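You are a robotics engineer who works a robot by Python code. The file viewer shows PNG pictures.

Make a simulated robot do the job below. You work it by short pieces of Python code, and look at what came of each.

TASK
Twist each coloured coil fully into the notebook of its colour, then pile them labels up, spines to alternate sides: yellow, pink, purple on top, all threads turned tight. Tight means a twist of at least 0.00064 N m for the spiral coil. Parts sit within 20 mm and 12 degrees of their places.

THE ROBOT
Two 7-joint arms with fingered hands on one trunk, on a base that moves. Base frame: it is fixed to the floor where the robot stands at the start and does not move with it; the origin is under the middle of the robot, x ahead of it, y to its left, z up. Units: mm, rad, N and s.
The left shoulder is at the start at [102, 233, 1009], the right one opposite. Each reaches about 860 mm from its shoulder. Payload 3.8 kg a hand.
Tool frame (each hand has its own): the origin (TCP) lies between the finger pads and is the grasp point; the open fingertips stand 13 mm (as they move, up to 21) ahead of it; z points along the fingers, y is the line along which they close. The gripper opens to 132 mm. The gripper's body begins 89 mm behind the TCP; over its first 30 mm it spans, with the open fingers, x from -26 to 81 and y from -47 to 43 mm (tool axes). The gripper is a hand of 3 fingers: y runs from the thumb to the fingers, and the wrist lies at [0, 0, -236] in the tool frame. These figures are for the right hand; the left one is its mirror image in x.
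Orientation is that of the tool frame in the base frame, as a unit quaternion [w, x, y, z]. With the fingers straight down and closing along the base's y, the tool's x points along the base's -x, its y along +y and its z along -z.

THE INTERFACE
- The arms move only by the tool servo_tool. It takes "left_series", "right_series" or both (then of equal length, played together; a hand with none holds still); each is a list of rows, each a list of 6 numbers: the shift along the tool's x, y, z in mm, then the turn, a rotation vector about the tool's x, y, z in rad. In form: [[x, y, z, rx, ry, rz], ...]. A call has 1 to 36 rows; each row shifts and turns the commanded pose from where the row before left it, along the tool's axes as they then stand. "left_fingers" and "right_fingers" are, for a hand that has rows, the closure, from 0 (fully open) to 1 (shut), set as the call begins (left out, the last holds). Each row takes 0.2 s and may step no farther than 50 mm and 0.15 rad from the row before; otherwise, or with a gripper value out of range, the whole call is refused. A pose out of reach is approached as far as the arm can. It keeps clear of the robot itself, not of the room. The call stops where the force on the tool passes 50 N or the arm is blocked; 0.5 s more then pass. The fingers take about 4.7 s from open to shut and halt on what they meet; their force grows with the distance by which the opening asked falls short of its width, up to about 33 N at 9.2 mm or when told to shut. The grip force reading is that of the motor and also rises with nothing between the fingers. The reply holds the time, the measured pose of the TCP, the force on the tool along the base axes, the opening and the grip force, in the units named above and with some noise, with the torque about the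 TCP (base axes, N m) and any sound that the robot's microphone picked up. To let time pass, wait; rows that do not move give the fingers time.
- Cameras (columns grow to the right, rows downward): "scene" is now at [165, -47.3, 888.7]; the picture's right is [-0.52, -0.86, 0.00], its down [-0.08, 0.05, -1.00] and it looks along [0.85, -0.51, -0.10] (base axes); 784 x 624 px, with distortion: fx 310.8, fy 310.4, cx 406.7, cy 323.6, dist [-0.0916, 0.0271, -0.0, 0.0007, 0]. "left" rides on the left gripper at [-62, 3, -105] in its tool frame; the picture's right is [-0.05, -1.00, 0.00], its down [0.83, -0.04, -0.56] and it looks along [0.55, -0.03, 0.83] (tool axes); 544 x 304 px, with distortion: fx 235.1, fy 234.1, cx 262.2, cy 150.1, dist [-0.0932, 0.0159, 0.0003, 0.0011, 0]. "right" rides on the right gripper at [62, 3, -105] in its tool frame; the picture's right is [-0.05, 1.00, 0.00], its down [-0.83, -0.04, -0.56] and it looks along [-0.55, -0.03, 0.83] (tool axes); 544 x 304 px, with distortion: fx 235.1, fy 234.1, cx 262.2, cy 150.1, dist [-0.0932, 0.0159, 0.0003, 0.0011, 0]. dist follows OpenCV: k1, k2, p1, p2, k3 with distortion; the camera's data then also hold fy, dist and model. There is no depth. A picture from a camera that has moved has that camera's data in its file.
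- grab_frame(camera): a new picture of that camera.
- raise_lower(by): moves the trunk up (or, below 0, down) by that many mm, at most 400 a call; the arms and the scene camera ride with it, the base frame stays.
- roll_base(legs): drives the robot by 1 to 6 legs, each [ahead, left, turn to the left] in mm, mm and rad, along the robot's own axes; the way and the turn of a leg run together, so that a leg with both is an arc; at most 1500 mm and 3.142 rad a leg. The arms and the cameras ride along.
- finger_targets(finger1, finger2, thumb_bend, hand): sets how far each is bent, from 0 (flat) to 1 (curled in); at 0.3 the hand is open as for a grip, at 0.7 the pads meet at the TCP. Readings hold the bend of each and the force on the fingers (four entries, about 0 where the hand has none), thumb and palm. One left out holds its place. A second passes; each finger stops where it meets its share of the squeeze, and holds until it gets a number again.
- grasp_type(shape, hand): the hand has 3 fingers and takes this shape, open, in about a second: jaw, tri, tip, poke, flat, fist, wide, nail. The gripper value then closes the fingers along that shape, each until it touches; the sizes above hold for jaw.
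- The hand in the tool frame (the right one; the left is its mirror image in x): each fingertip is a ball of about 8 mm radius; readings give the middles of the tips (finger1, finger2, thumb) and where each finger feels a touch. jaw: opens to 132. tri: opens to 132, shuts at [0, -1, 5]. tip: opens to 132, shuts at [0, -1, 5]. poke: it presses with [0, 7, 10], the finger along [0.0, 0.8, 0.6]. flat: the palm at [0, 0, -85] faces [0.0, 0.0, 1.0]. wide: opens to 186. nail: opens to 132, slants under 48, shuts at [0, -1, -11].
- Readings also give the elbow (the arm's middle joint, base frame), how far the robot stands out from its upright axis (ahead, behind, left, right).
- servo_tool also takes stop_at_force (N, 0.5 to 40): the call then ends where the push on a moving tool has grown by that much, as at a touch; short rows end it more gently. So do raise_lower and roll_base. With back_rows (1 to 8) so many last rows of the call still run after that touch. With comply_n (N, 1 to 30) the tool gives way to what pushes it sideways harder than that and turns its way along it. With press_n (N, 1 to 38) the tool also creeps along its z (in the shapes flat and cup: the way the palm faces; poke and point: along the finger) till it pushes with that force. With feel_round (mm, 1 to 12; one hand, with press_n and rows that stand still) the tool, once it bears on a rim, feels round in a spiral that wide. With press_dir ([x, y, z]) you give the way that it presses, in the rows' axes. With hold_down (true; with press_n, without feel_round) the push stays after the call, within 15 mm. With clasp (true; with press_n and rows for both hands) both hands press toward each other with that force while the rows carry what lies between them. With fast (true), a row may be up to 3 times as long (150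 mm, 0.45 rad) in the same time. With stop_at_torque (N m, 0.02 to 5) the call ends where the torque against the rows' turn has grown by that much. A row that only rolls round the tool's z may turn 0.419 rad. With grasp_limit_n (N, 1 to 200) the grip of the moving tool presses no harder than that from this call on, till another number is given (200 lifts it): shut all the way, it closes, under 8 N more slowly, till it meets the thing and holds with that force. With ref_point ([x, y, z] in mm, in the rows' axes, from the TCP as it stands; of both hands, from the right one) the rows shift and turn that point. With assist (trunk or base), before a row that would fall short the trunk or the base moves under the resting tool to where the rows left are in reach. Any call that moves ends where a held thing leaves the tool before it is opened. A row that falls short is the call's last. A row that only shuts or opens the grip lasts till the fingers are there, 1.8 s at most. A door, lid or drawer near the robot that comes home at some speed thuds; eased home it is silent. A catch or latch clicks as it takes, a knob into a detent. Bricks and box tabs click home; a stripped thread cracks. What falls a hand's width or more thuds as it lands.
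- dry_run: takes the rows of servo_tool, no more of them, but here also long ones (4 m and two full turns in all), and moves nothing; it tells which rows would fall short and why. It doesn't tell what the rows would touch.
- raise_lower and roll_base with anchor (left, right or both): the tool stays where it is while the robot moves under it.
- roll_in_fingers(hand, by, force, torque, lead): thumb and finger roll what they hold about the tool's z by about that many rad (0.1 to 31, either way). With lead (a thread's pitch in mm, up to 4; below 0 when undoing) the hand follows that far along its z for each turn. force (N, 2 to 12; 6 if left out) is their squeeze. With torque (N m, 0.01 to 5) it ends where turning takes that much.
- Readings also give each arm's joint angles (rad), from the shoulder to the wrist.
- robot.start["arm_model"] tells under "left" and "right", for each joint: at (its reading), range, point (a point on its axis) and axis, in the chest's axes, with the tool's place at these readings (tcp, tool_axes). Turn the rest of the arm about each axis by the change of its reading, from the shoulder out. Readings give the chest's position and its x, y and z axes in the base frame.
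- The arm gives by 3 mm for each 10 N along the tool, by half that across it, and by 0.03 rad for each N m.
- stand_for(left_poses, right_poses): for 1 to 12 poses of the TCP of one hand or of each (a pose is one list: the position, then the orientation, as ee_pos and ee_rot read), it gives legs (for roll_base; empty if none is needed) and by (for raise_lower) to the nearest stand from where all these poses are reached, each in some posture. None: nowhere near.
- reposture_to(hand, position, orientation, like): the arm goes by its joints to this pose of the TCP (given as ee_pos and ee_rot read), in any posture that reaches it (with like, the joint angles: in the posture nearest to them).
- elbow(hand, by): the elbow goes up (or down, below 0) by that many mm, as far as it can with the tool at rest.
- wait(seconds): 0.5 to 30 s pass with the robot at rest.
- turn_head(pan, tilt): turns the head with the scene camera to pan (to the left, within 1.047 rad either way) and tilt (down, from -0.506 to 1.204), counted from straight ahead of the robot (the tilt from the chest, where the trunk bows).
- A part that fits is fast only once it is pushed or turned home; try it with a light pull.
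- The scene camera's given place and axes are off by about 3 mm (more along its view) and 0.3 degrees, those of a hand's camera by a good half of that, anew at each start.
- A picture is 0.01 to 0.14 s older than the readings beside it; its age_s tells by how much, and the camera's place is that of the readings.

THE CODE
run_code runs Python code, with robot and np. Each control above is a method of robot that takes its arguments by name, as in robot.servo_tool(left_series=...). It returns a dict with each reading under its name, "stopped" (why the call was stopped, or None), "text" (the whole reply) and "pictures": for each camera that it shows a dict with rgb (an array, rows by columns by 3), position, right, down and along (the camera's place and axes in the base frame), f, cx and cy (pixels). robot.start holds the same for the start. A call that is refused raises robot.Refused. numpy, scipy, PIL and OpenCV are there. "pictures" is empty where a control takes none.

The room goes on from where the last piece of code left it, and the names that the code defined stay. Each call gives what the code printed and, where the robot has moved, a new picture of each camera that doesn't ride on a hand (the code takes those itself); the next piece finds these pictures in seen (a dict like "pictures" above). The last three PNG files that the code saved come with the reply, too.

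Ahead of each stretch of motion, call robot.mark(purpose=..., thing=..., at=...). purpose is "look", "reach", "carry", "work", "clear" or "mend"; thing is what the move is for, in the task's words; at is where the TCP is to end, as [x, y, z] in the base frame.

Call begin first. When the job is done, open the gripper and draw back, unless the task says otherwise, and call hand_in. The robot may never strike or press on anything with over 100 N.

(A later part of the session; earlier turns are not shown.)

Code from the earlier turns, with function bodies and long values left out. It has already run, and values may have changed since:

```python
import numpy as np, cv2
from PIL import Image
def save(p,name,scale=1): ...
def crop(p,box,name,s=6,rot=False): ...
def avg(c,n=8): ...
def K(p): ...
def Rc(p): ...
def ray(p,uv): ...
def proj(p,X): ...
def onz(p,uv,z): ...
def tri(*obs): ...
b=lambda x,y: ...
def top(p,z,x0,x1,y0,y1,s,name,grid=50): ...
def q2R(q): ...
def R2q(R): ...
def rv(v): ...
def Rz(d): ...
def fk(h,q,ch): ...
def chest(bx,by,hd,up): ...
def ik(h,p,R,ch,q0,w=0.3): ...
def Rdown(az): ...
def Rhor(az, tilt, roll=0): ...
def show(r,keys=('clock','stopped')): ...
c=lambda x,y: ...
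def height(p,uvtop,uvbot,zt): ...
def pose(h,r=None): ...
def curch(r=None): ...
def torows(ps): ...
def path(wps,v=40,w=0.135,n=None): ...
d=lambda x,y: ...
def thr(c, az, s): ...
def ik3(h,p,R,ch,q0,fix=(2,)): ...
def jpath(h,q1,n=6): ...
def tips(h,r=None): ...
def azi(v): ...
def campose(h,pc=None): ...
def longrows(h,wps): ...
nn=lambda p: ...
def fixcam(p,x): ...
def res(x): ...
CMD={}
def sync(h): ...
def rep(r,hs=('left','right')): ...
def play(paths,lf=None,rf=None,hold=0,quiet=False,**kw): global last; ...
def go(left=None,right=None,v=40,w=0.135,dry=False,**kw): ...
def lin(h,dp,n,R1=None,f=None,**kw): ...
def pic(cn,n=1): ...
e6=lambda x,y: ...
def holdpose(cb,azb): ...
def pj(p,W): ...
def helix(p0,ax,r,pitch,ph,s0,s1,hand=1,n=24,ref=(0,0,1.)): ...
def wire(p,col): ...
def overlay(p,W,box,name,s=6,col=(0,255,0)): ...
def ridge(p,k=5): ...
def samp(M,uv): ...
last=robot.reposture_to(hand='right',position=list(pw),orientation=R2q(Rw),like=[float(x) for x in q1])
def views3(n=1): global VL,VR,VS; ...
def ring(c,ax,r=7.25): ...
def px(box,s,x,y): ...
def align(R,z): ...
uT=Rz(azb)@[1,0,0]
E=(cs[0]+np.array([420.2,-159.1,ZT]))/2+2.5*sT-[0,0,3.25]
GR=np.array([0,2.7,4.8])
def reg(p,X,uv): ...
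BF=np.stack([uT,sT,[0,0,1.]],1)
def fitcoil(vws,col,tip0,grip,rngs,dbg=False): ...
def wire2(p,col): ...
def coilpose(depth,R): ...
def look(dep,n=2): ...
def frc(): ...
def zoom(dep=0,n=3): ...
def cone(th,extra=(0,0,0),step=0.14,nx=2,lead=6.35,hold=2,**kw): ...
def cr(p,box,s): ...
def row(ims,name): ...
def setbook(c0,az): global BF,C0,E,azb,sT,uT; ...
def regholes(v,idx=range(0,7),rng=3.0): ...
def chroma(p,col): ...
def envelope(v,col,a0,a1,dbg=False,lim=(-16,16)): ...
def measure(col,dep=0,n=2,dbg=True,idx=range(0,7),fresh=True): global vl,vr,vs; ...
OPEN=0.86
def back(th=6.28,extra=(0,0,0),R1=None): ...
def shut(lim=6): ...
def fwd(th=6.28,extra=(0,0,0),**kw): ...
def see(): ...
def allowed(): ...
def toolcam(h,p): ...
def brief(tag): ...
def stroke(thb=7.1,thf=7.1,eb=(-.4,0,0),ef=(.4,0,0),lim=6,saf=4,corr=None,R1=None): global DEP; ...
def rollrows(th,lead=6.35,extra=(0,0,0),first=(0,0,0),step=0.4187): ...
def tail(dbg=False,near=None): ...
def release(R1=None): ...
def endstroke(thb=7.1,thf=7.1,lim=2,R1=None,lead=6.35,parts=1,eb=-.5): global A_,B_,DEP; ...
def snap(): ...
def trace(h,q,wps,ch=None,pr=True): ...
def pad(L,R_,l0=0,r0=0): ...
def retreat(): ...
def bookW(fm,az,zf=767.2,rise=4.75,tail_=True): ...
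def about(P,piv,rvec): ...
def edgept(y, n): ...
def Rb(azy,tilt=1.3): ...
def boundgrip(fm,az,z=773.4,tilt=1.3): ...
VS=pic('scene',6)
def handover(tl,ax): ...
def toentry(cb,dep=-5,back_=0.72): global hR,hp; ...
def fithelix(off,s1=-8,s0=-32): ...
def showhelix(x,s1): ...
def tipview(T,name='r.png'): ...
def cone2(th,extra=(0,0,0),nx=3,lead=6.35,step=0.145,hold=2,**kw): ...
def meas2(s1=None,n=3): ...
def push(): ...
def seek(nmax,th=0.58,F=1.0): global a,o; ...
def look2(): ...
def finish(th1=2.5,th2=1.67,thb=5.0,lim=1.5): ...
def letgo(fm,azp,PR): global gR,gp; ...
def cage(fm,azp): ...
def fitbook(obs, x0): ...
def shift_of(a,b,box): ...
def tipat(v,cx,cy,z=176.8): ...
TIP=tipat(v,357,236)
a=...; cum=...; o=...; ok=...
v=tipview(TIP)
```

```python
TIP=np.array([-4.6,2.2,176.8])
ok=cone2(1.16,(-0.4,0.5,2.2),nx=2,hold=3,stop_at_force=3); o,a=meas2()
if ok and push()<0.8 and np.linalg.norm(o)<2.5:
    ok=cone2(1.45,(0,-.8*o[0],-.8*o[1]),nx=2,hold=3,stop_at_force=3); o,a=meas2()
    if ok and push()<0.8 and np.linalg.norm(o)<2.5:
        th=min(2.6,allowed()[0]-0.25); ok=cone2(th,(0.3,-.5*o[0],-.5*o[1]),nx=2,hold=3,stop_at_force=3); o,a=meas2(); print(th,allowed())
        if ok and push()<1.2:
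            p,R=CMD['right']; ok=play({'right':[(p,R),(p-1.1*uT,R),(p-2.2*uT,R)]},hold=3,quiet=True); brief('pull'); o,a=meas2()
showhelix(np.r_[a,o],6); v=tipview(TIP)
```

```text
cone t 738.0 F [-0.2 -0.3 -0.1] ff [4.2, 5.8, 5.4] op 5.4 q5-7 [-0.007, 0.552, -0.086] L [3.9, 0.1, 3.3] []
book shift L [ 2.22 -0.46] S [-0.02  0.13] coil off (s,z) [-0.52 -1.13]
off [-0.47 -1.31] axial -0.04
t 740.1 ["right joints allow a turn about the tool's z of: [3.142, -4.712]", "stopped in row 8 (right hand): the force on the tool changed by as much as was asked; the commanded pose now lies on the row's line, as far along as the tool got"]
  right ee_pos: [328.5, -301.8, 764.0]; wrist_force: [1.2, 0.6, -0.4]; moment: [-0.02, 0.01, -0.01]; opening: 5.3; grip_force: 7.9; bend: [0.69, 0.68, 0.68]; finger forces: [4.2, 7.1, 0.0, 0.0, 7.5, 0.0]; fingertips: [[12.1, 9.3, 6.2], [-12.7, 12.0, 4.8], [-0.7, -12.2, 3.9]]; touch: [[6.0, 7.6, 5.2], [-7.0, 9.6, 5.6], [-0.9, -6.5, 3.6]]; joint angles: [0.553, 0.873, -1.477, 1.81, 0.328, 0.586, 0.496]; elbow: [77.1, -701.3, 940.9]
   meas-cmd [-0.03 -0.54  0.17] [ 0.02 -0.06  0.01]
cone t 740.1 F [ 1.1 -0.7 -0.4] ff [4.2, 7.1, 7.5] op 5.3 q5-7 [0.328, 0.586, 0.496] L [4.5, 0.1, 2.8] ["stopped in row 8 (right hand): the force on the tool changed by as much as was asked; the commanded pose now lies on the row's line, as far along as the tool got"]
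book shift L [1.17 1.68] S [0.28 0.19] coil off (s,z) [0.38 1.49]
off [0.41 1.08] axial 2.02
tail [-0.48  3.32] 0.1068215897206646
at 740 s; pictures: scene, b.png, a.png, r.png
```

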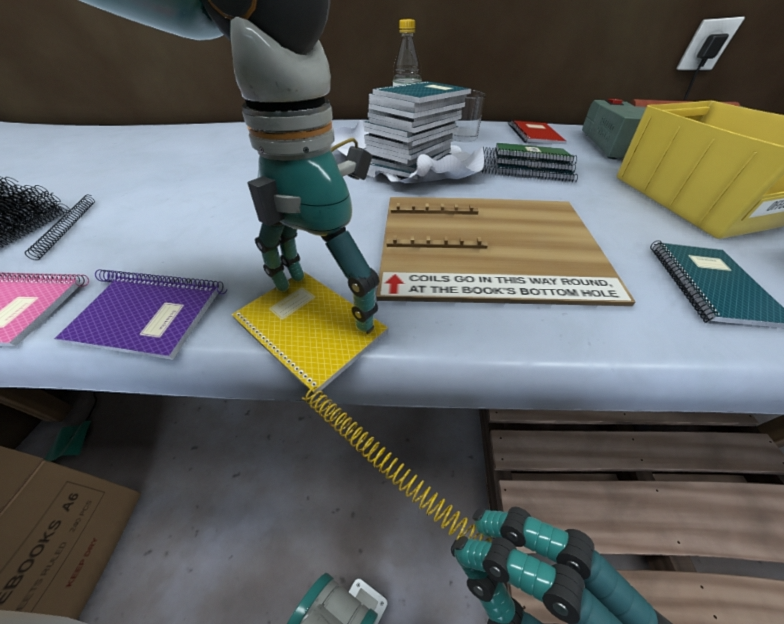

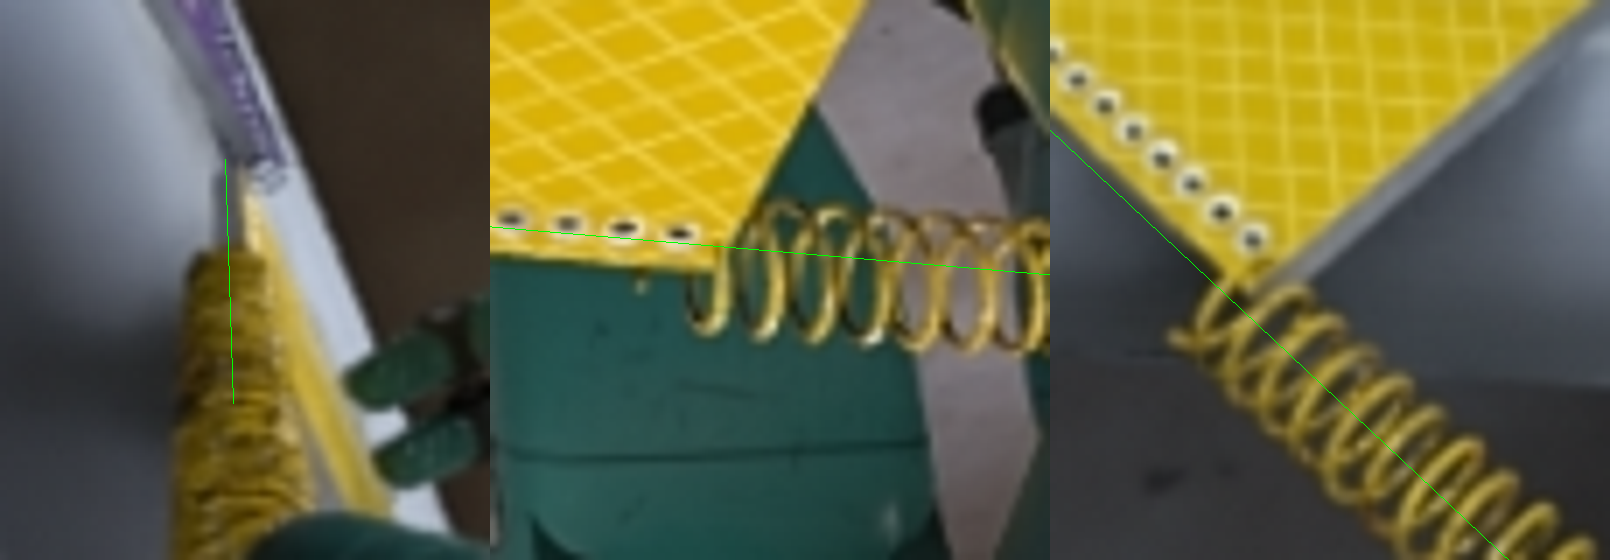

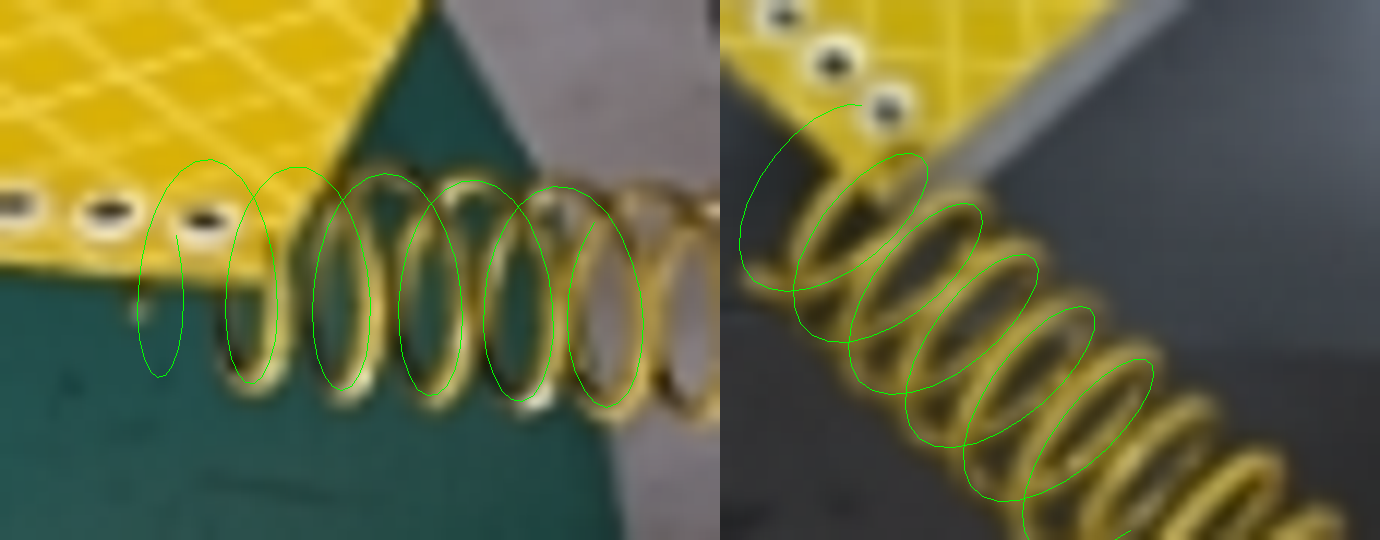

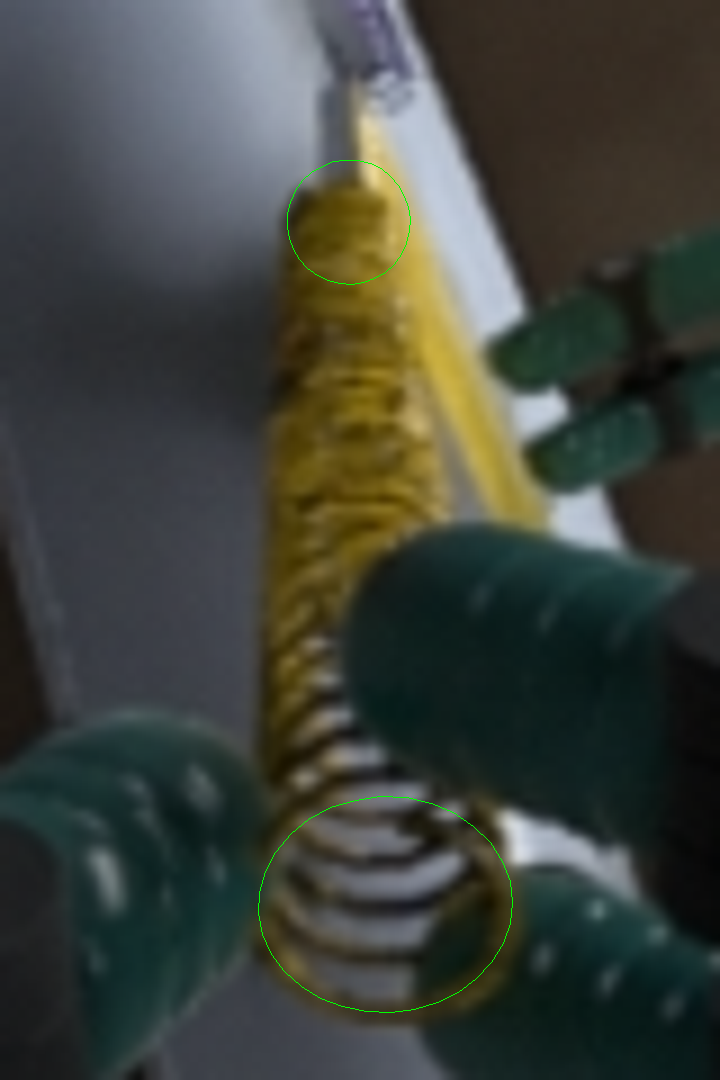

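```python
ok=cone2(2.85,(1.0,-0.6,-0.3),nx=2,hold=2,stop_at_force=4); print(allowed()); f0=push()
p,R=CMD['right']; ok=ok and play({'right':[(p,R),(p-1.0*uT,R),(p-2.0*uT,R)]},hold=3,quiet=True); brief('pull'); f1=push(); o,a=meas2(n=2)
if ok and f1<-0.9 and a>1.5:
    x0,_=tail(); p,R=CMD['right']; q=(p+uT*(2.0-np.clip(f0,-1,1)),R)
    ok=play({'right':[(p,R),q]},quiet=True) and play({'right':[q]*3},rf=OPEN,quiet=True); brief('open')
    x1,s_=tail('r.png'); print(x0,x1,s_)
views3(2); overlay(VS,[np.array([E-180*uT,E+148*uT])],(220,260,560,600),'b.png',3)
p,R=CMD['right']; print(BF.T@(p+R@GR-E),BF.T@R); p2,R2=pose('right'); print(BF.T@(p2+R2@GR-E))
```

```text
cone t 744.6 F [ 0.6 -0.3 -0.1] ff [4.5, 6.4, 4.9] op 7.7 q5-7 [1.08, 0.826, 2.766] L [3.8, 0.0, 4.0] []
(0.349, -6.283)
pull t 745.9 F [ 2.3 -0.8  0.2] ff [5.4, 6.5, 6.0] op 5.3 q5-7 [1.077, 0.827, 2.765] L [4.8, 0.1, 2.5] []
book shift L [1.02 1.42] S [0.03 0.19] coil off (s,z) [0.58 0.94]
off [0.56 0.78] axial 2.07
open t 748.9 F [-0.9  0.1 -0.3] ff [0.0, 0.1, 0.0] op 19.5 q5-7 [1.082, 0.822, 2.765] L [4.9, 0.0, 3.2] []
[-0.63  3.58] [-2.39  4.69] 0.12118117716305599
[-162.83    0.12    2.3 ] [[-0.02 -0.    1.  ]
 [-0.99  0.1  -0.02]
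 [-0.1  -0.99 -0.01]]
[-161.81    1.65    2.63]
at 749 s; pictures: scene, a.png, r.png, b.png
```

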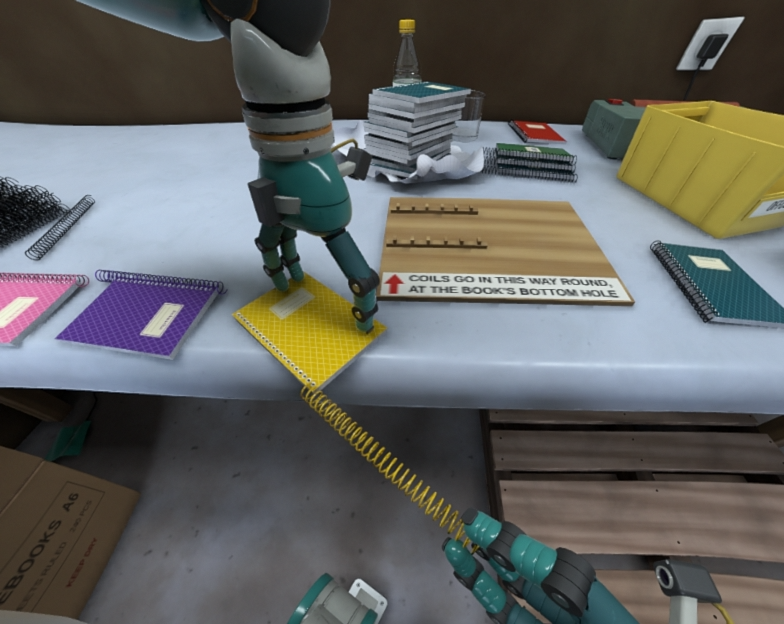

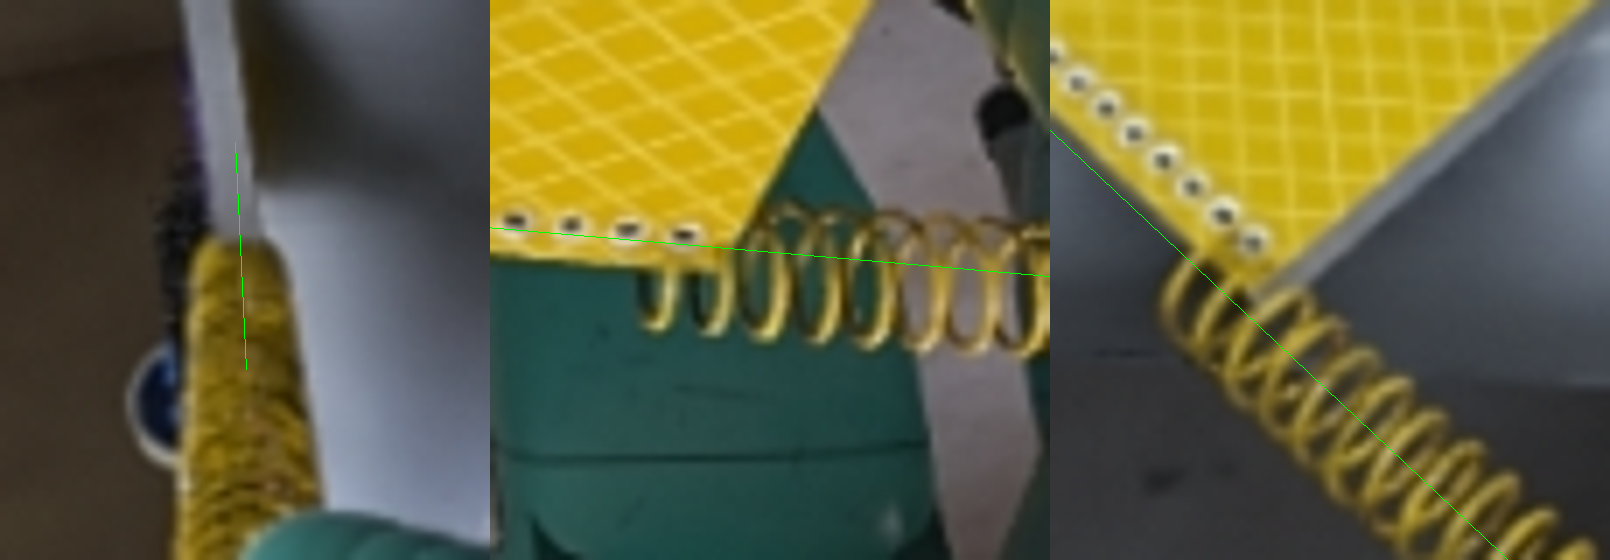

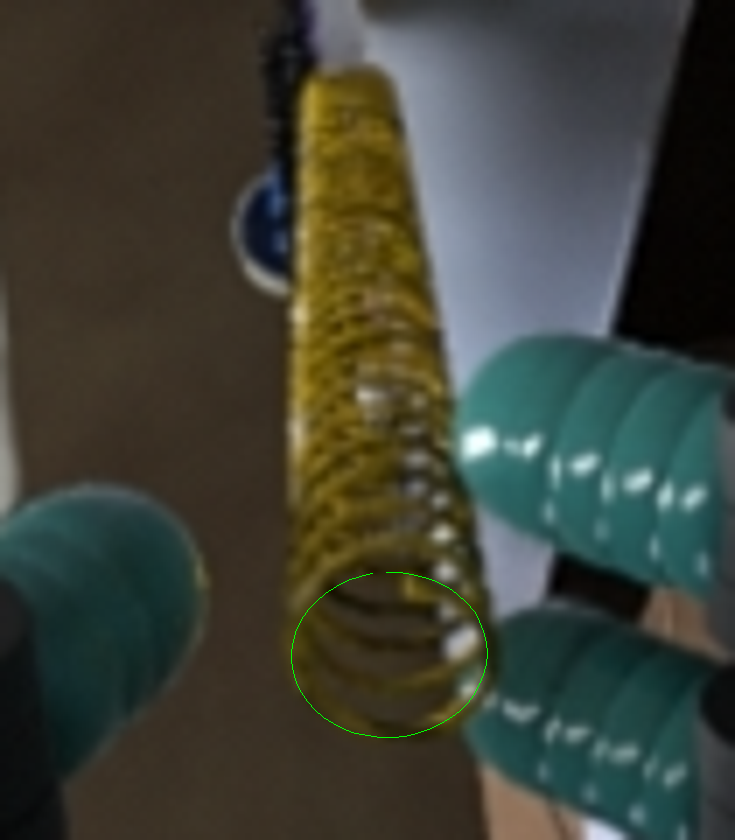

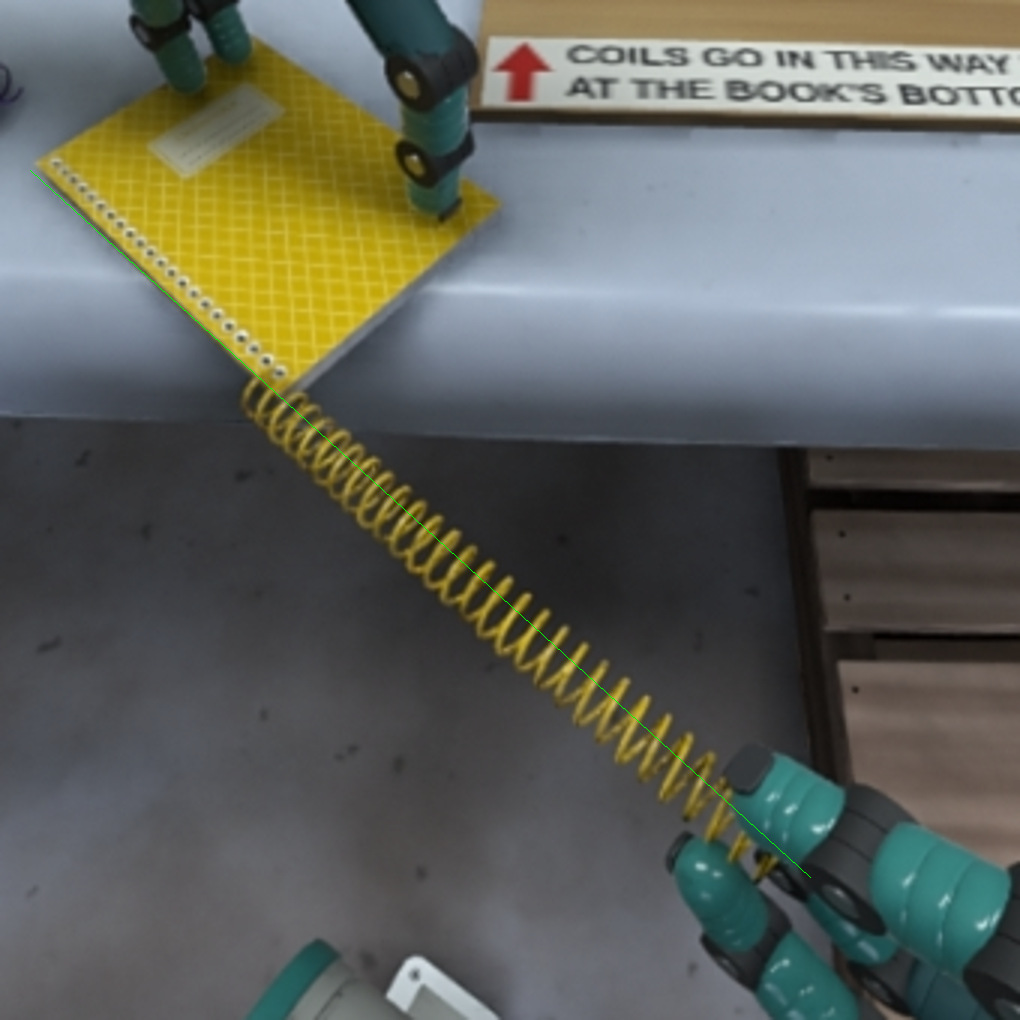

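```python
DEP=8.3
R1=align(CMD['right'][1],uT); corr=R1@[-0.5,2.0,0]; p,R=CMD['right']
ok=play({'right':[(p,R),(p+R@GR-R1@GR+corr,R1)]},quiet=True)
ok=ok and stroke(7.25,7.1,eb=(-1.2,0,0),ef=(.3,0,0),corr=np.zeros(3))
for k in range(6):
    if not ok: break
    ok=stroke(eb=(-.8,0,0),ef=(.3,0,0))
print(ok); look2()
```

```text
shut t 756.1 F [-0.  -0.1  0.1] ff [1.3, 2.6, 3.1] op 7.0 q5-7 [-1.086, 0.862, -2.805] L [4.3, 0.1, 3.1] []
fwd  t 760.0 F [0.3 0.4 0.1] ff [1.7, 4.3, 4.7] op 5.8 q5-7 [1.035, 0.796, 2.658] L [4.1, 0.1, 3.1] []
== depth 15.5 margins -0.349 0.524 grip [-156.56    0.82    0.36]
tail [-1.5   3.52] [1.21 3.74] 0.11 -2.4
shut t 766.6 F [ 0.2  0.3 -0. ] ff [1.9, 2.9, 4.5] op 6.1 q5-7 [-1.096, 0.85, -2.8] L [3.7, 0.0, 4.0] []
fwd  t 770.5 F [0.2 0.1 0.7] ff [3.0, 3.5, 5.5] op 6.5 q5-7 [1.056, 0.803, 2.646] L [2.6, 0.1, 4.1] []
== depth 22.7 margins -0.349 0.524 grip [-149.88    0.61    0.17]
tail [0.55 3.98] [2.47 3.37] 0.11 0.5
shut t 777.3 F [-0.1  0.5  0. ] ff [2.9, 2.5, 5.9] op 8.0 q5-7 [-1.11, 0.833, -2.786] L [2.8, 0.0, 3.9] []
fwd  t 781.2 F [ 0.3 -0.3 -0.2] ff [3.8, 3.3, 5.7] op 6.3 q5-7 [1.051, 0.78, 2.656] L [5.1, 0.0, 2.1] []
== depth 29.8 margins -0.349 0.524 grip [-143.21   -0.76    0.79]
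tail [0.52 4.17] [2.16 3.89] 0.11 -0.6
shut t 788.0 F [-0.  -0.1  0. ] ff [2.3, 3.1, 4.9] op 5.2 q5-7 [-1.119, 0.819, -2.784] L [3.7, 0.0, 2.2] []
fwd  t 791.9 F [ 1.8 -1.3  0.2] ff [3.9, 3.4, 5.5] op 5.5 q5-7 [1.079, 0.77, 2.639] L [3.4, 0.0, 4.0] []
== depth 37.0 margins -0.349 0.524 grip [-136.53   -1.47    1.08]
tail [0.64 3.78] [1.87 3.8 ] 0.11 -0.6
shut t 798.7 F [ 0.4  0.1 -0. ] ff [2.2, 2.4, 3.6] op 7.2 q5-7 [-1.134, 0.815, -2.773] L [3.6, 0.1, 3.8] []
fwd  t 802.6 F [ 0.1 -0.2 -0.6] ff [3.7, 3.6, 5.1] op 7.9 q5-7 [1.089, 0.764, 2.63] L [5.3, 0.1, 1.9] []
== depth 44.2 margins -0.349 0.524 grip [-129.86   -1.9     1.09]
tail [0.83 3.16] [1.54 3.9 ] 0.12 -0.1
shut t 809.2 F [ 0.3 -0.4 -0. ] ff [2.2, 2.4, 3.5] op 7.8 q5-7 [-1.138, 0.794, -2.766] L [3.7, 0.1, 3.6] []
fwd  t 813.1 F [-1.  -1.6 -0.3] ff [3.6, 3.1, 4.9] op 7.0 q5-7 [1.105, 0.754, 2.627] L [1.4, 0.0, 4.6] []
== depth 51.4 margins -0.349 0.524 grip [-123.18   -2.33    0.45]
tail [0.28 2.84] [0.79 3.84] 0.11 -0.7
shut t 819.7 F [ 0.2  0.  -0.2] ff [2.2, 2.1, 3.9] op 7.7 q5-7 [-1.152, 0.792, -2.761] L [3.8, 0.0, 3.4] []
fwd  t 823.6 F [-0.2 -0.7  0.1] ff [2.9, 2.9, 5.2] op 6.6 q5-7 [1.114, 0.744, 2.621] L [4.8, 0.1, 2.0] []
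== depth 58.5 margins -0.349 0.524 grip [-116.5    -2.25   -0.46]
True
at 824 s; pictures: scene, r.png, b.png, l.png
```

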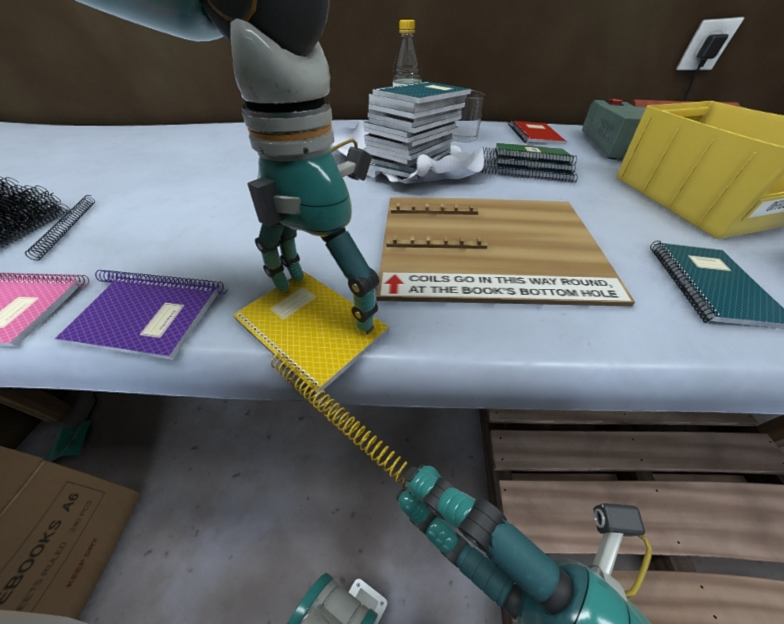

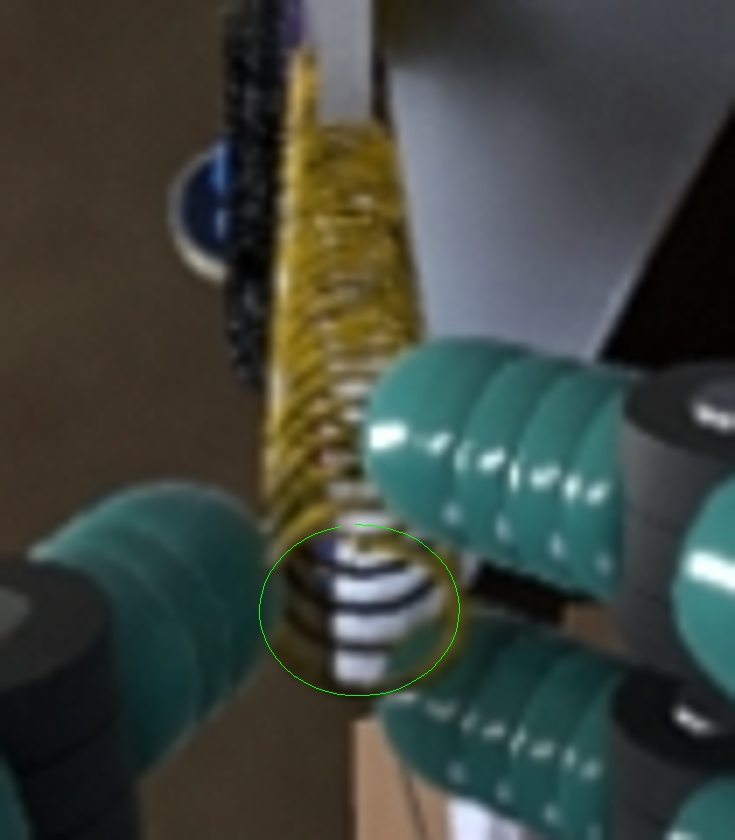

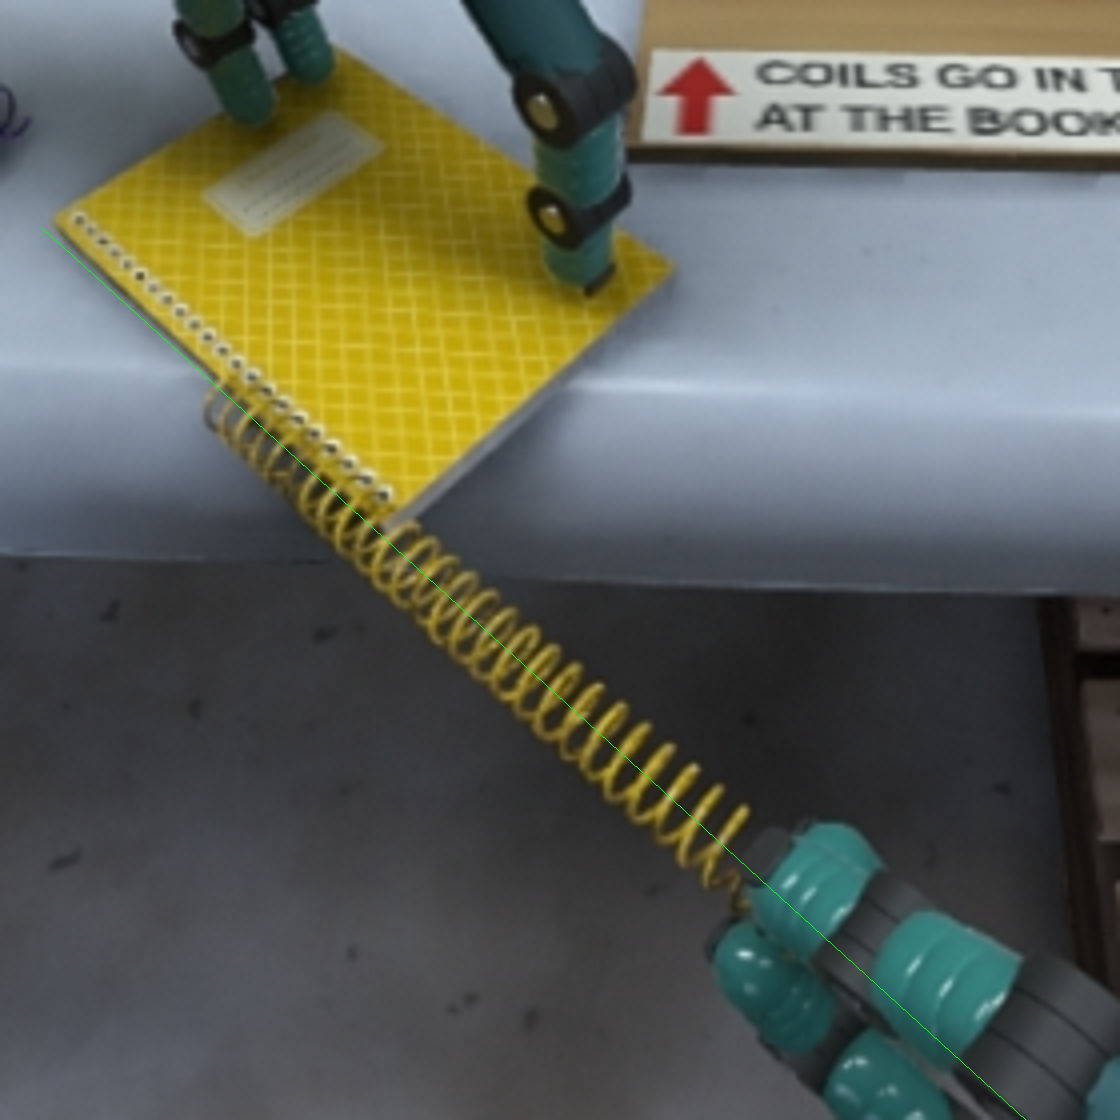

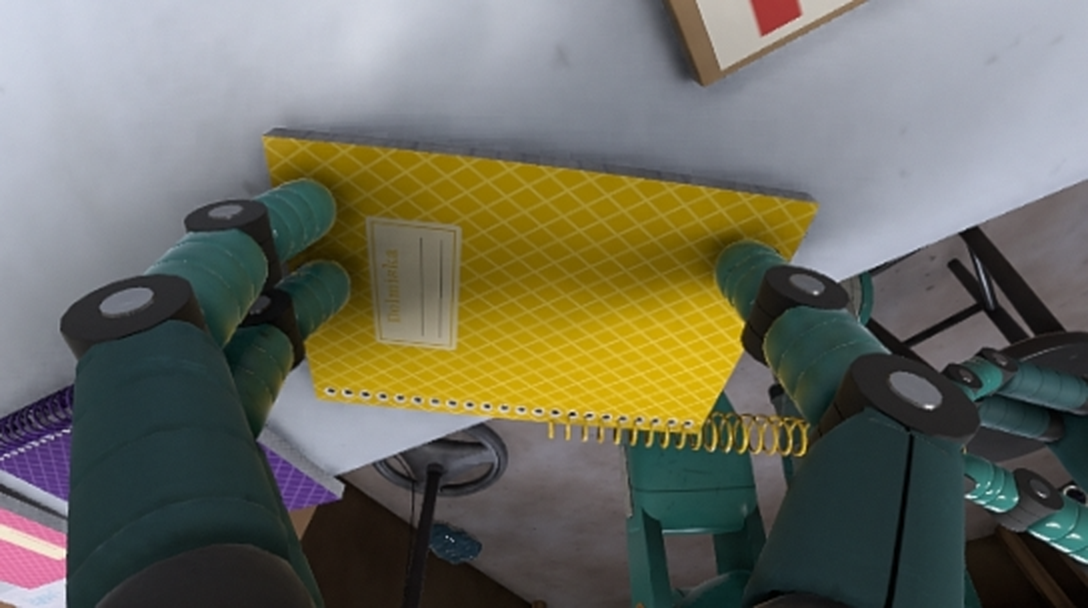

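```python
for k in range(6):
    ok=stroke(eb=(-.4,0,0),ef=(.4,0,[0.5,1.0,1.0,0.8,0.4,0.1][k]))
    if not ok: break
print(ok); look2()
```

```text
tail [1.55 2.64] [1.   3.01] 0.1 0.0
shut t 830.3 F [ 0.2  0.  -0.1] ff [2.8, 2.9, 5.7] op 7.2 q5-7 [-1.166, 0.778, -2.756] L [3.6, 0.1, 3.0] []
fwd  t 834.1 F [ 1.4 -0.1  2.6] ff [3.7, 2.5, 6.6] op 6.2 q5-7 [1.115, 0.737, 2.62] L [3.1, 0.0, 1.6] []
== depth 65.7 margins -0.349 0.524 grip [-109.33   -1.89   -0.31]
tail [1.02 2.76] [1.99 1.6 ] 0.09 -0.2
shut t 840.7 F [-0.2 -0.3  0.1] ff [2.6, 2.7, 5.1] op 7.0 q5-7 [-1.169, 0.763, -2.747] L [4.3, 0.1, 2.7] []
fwd  t 844.6 F [ 0.6 -0.1  1.6] ff [3.5, 2.9, 6.6] op 7.1 q5-7 [1.143, 0.719, 2.601] L [3.7, 0.0, 2.9] []
== depth 72.9 margins -0.349 0.524 grip [-102.15   -2.39    1.76]
tail [0.8  3.44] [1.42 2.17] 0.08 -0.2
shut t 851.0 F [-0.2 -0.4 -0.1] ff [2.5, 2.8, 5.2] op 8.2 q5-7 [-1.18, 0.747, -2.738] L [1.8, 0.1, 4.2] []
fwd  t 855.1 F [ 2.2 -2.1  0.6] ff [3.3, 3.0, 4.8] op 8.2 q5-7 [1.161, 0.7, 2.58] L [4.0, 0.1, 3.2] []
== depth 80.1 margins -0.349 0.524 grip [-94.98  -2.63   3.91]
tail [0.18 3.99] [2.06 3.6 ] 0.07 -0.5
shut t 861.6 F [-0.2 -0.   0. ] ff [2.1, 3.1, 4.7] op 6.1 q5-7 [-1.197, 0.731, -2.717] L [5.1, 0.0, 1.3] []
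fwd  t 865.5 F [ 0.7 -0.5  0. ] ff [3.0, 3.3, 5.4] op 6.2 q5-7 [1.164, 0.693, 2.585] L [3.8, 0.1, 3.0] []
== depth 87.2 margins -0.349 0.524 grip [-87.8   -3.56   5.11]
tail [-1.11  3.74] [4.15 3.17] 0.08 -0.6
shut t 872.3 F [-0.1  0.1  0.2] ff [2.0, 4.4, 5.8] op 2.7 q5-7 [-1.21, 0.723, -2.712] L [3.9, 0.0, 2.7] []
fwd  t 876.2 F [ 0.4 -0.5 -0.8] ff [3.5, 5.6, 6.4] op 3.2 q5-7 [1.162, 0.67, 2.59] L [3.3, 0.1, 3.0] []
== depth 94.4 margins -0.349 0.524 grip [-80.63  -4.94   6.09]
tail [0.25 3.16] [1.96 3.36] 0.09 -0.9
shut t 883.0 F [-0.  -0.1  0. ] ff [1.6, 3.2, 3.7] op 7.9 q5-7 [-1.213, 0.71, -2.709] L [4.0, 0.0, 2.4] []
fwd  t 887.1 F [1.7 0.  0. ] ff [3.2, 4.0, 3.4] op 6.8 q5-7 [1.178, 0.66, 2.58] L [4.0, 0.1, 3.3] []
== depth 101.6 margins -0.349 0.524 grip [-73.45  -5.54   6.04]
True
at 887 s; pictures: scene, r.png, b.png, l.png
```

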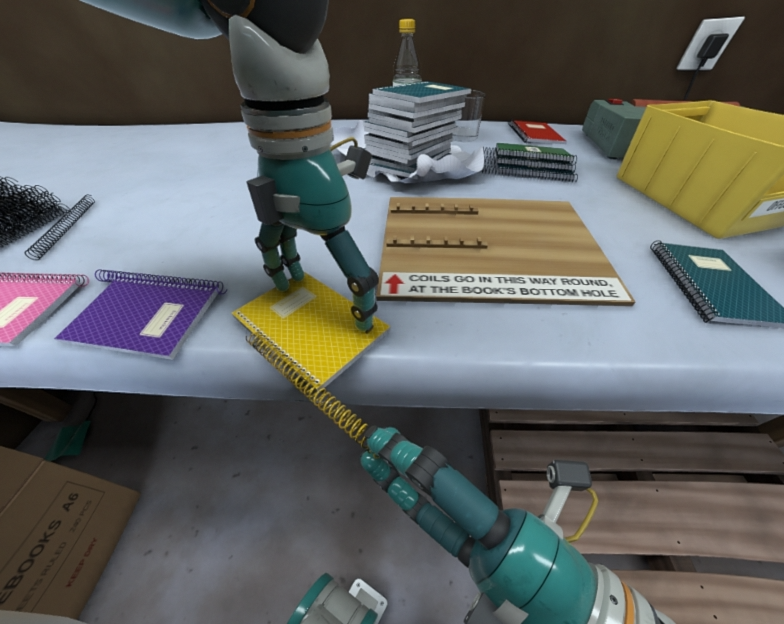

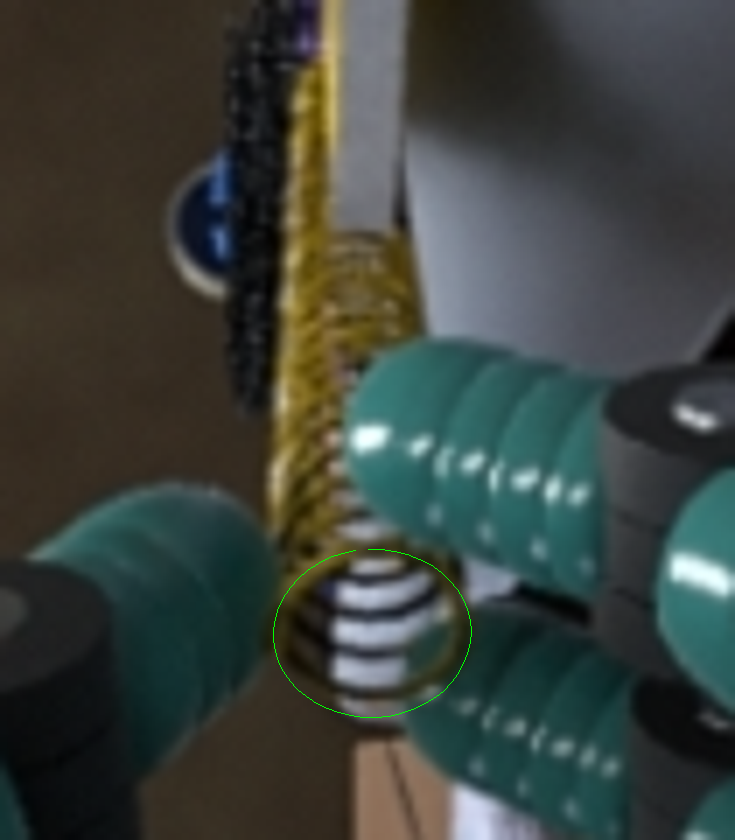

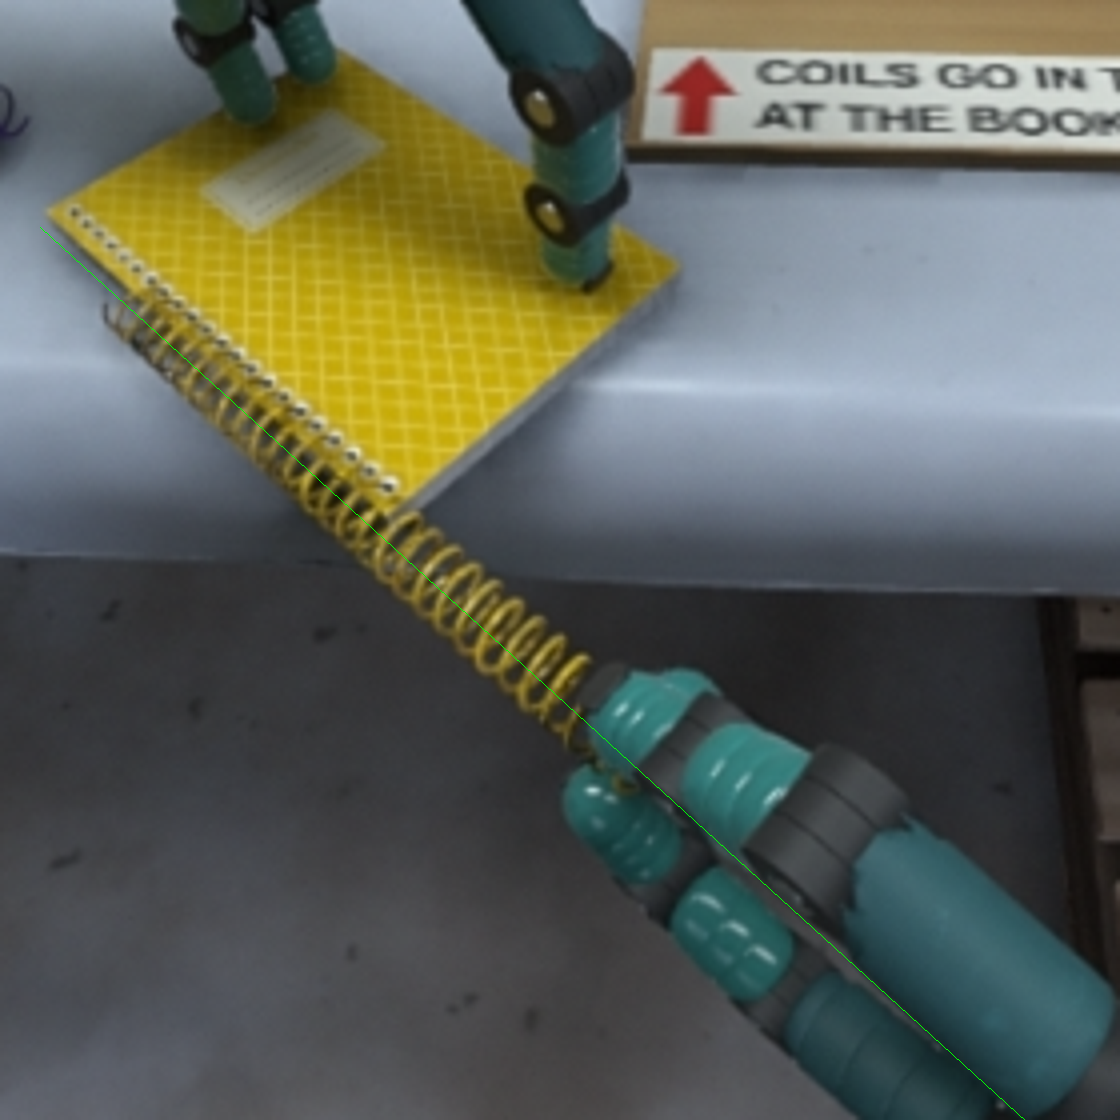

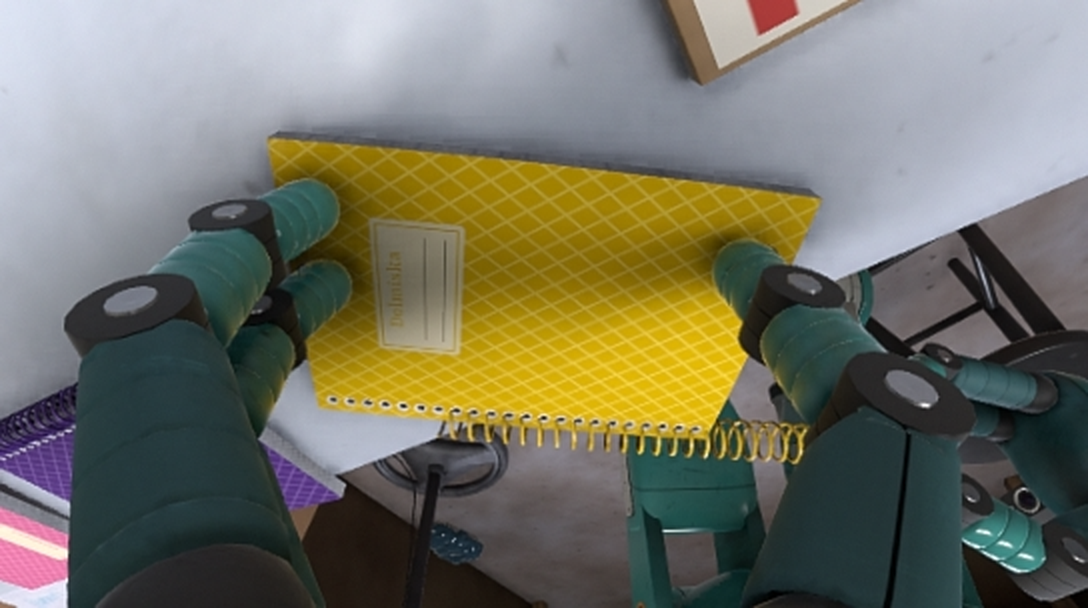

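```python
for k in range(6):
    ok=stroke(7.15 if k==0 else 7.4,7.4,eb=(-.7,0,0),ef=(.7,0,0))
    if not ok: break
print(ok); look2(); p2,R2=pose('right'); print(BF.T@(p2+R2@GR-E))
```

```text
tail [-0.4  3.5] [2.03 4.27] 0.07 -1.4
shut t 893.8 F [-0.   0.3 -0. ] ff [1.9, 3.5, 4.3] op 6.1 q5-7 [-1.216, 0.691, -2.754] L [4.0, 0.0, 2.6] []
fwd  t 897.9 F [ 1.1 -1.1 -0.1] ff [3.6, 5.4, 5.1] op 5.2 q5-7 [1.229, 0.695, 2.81] L [3.2, 0.2, 3.2] []
== depth 109.1 margins -0.175 0.175 grip [-65.97  -6.27   5.38]
tail [-0.25  2.1 ] [2.01 2.69] 0.14 -1.7
shut t 904.6 F [0.  0.5 0.1] ff [2.4, 2.4, 5.3] op 8.5 q5-7 [-1.232, 0.688, -2.749] L [3.2, 0.1, 3.6] []
fwd  t 908.7 F [-0.7  0.1  0.4] ff [4.4, 3.9, 4.7] op 8.2 q5-7 [1.222, 0.667, 2.815] L [1.2, 1.9, 1.7] []
== depth 116.5 margins -0.175 0.175 grip [-58.49  -6.53   4.79]
tail [1.   3.16] [1.87 3.64] 0.14 -0.5
shut t 915.4 F [0.2 0.3 0.5] ff [2.5, 2.0, 4.8] op 7.8 q5-7 [-1.239, 0.67, -2.747] L [3.3, 0.0, 3.4] []
fwd  t 919.7 F [-0.6 -1.   0.1] ff [3.9, 4.3, 5.9] op 6.8 q5-7 [1.255, 0.667, 2.794] L [4.7, 0.1, 1.8] []
== depth 124.0 margins -0.175 0.175 grip [-51.02  -6.68   4.32]
tail [0.77 3.11] [0.23 2.78] 0.14 -0.2
shut t 927.1 F [-0.2 -0.2  0.2] ff [2.1, 3.8, 5.1] op 4.8 q5-7 [-1.25, 0.644, -2.737] L [0.3, 4.2, 2.8] []
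fwd  t 931.2 F [-0.2 -1.8  2.3] ff [5.7, 4.7, 7.0] op 5.1 q5-7 [1.257, 0.654, 2.796] L [4.7, 0.0, 3.6] []
== depth 131.5 margins -0.349 0.175 grip [-43.54  -6.25   4.71]
tail [-1.58  3.94] [0.75 3.79] 0.12 -1.6
shut t 938.7 F [-0.2  0.2  0.2] ff [2.0, 3.2, 5.4] op 4.8 q5-7 [-1.248, 0.642, -2.74] L [3.6, 0.1, 3.4] []
fwd  t 942.8 F [-1.3 -0.  -0.9] ff [4.2, 4.8, 6.0] op 5.6 q5-7 [1.267, 0.634, 2.786] L [2.7, 0.0, 4.6] []
== depth 139.0 margins -0.349 0.175 grip [-36.06  -6.77   4.75]
tail [-0.42  2.84] [-0.7   1.99] 0.11 -0.2
shut t 949.7 F [-0.  -0.3 -0. ] ff [2.1, 3.6, 4.2] op 6.3 q5-7 [-1.271, 0.623, -2.726] L [3.8, 0.1, 3.4] []
fwd  t 953.8 F [ 1.3 -1.8  0.2] ff [4.8, 4.0, 5.9] op 5.9 q5-7 [1.286, 0.618, 2.773] L [2.6, 1.2, 3.2] []
== depth 146.5 margins -0.349 0.175 grip [-28.58  -6.58   5.56]
True
[-22.58  -5.06   4.28]
at 954 s; pictures: scene, r.png, b.png, l.png
```

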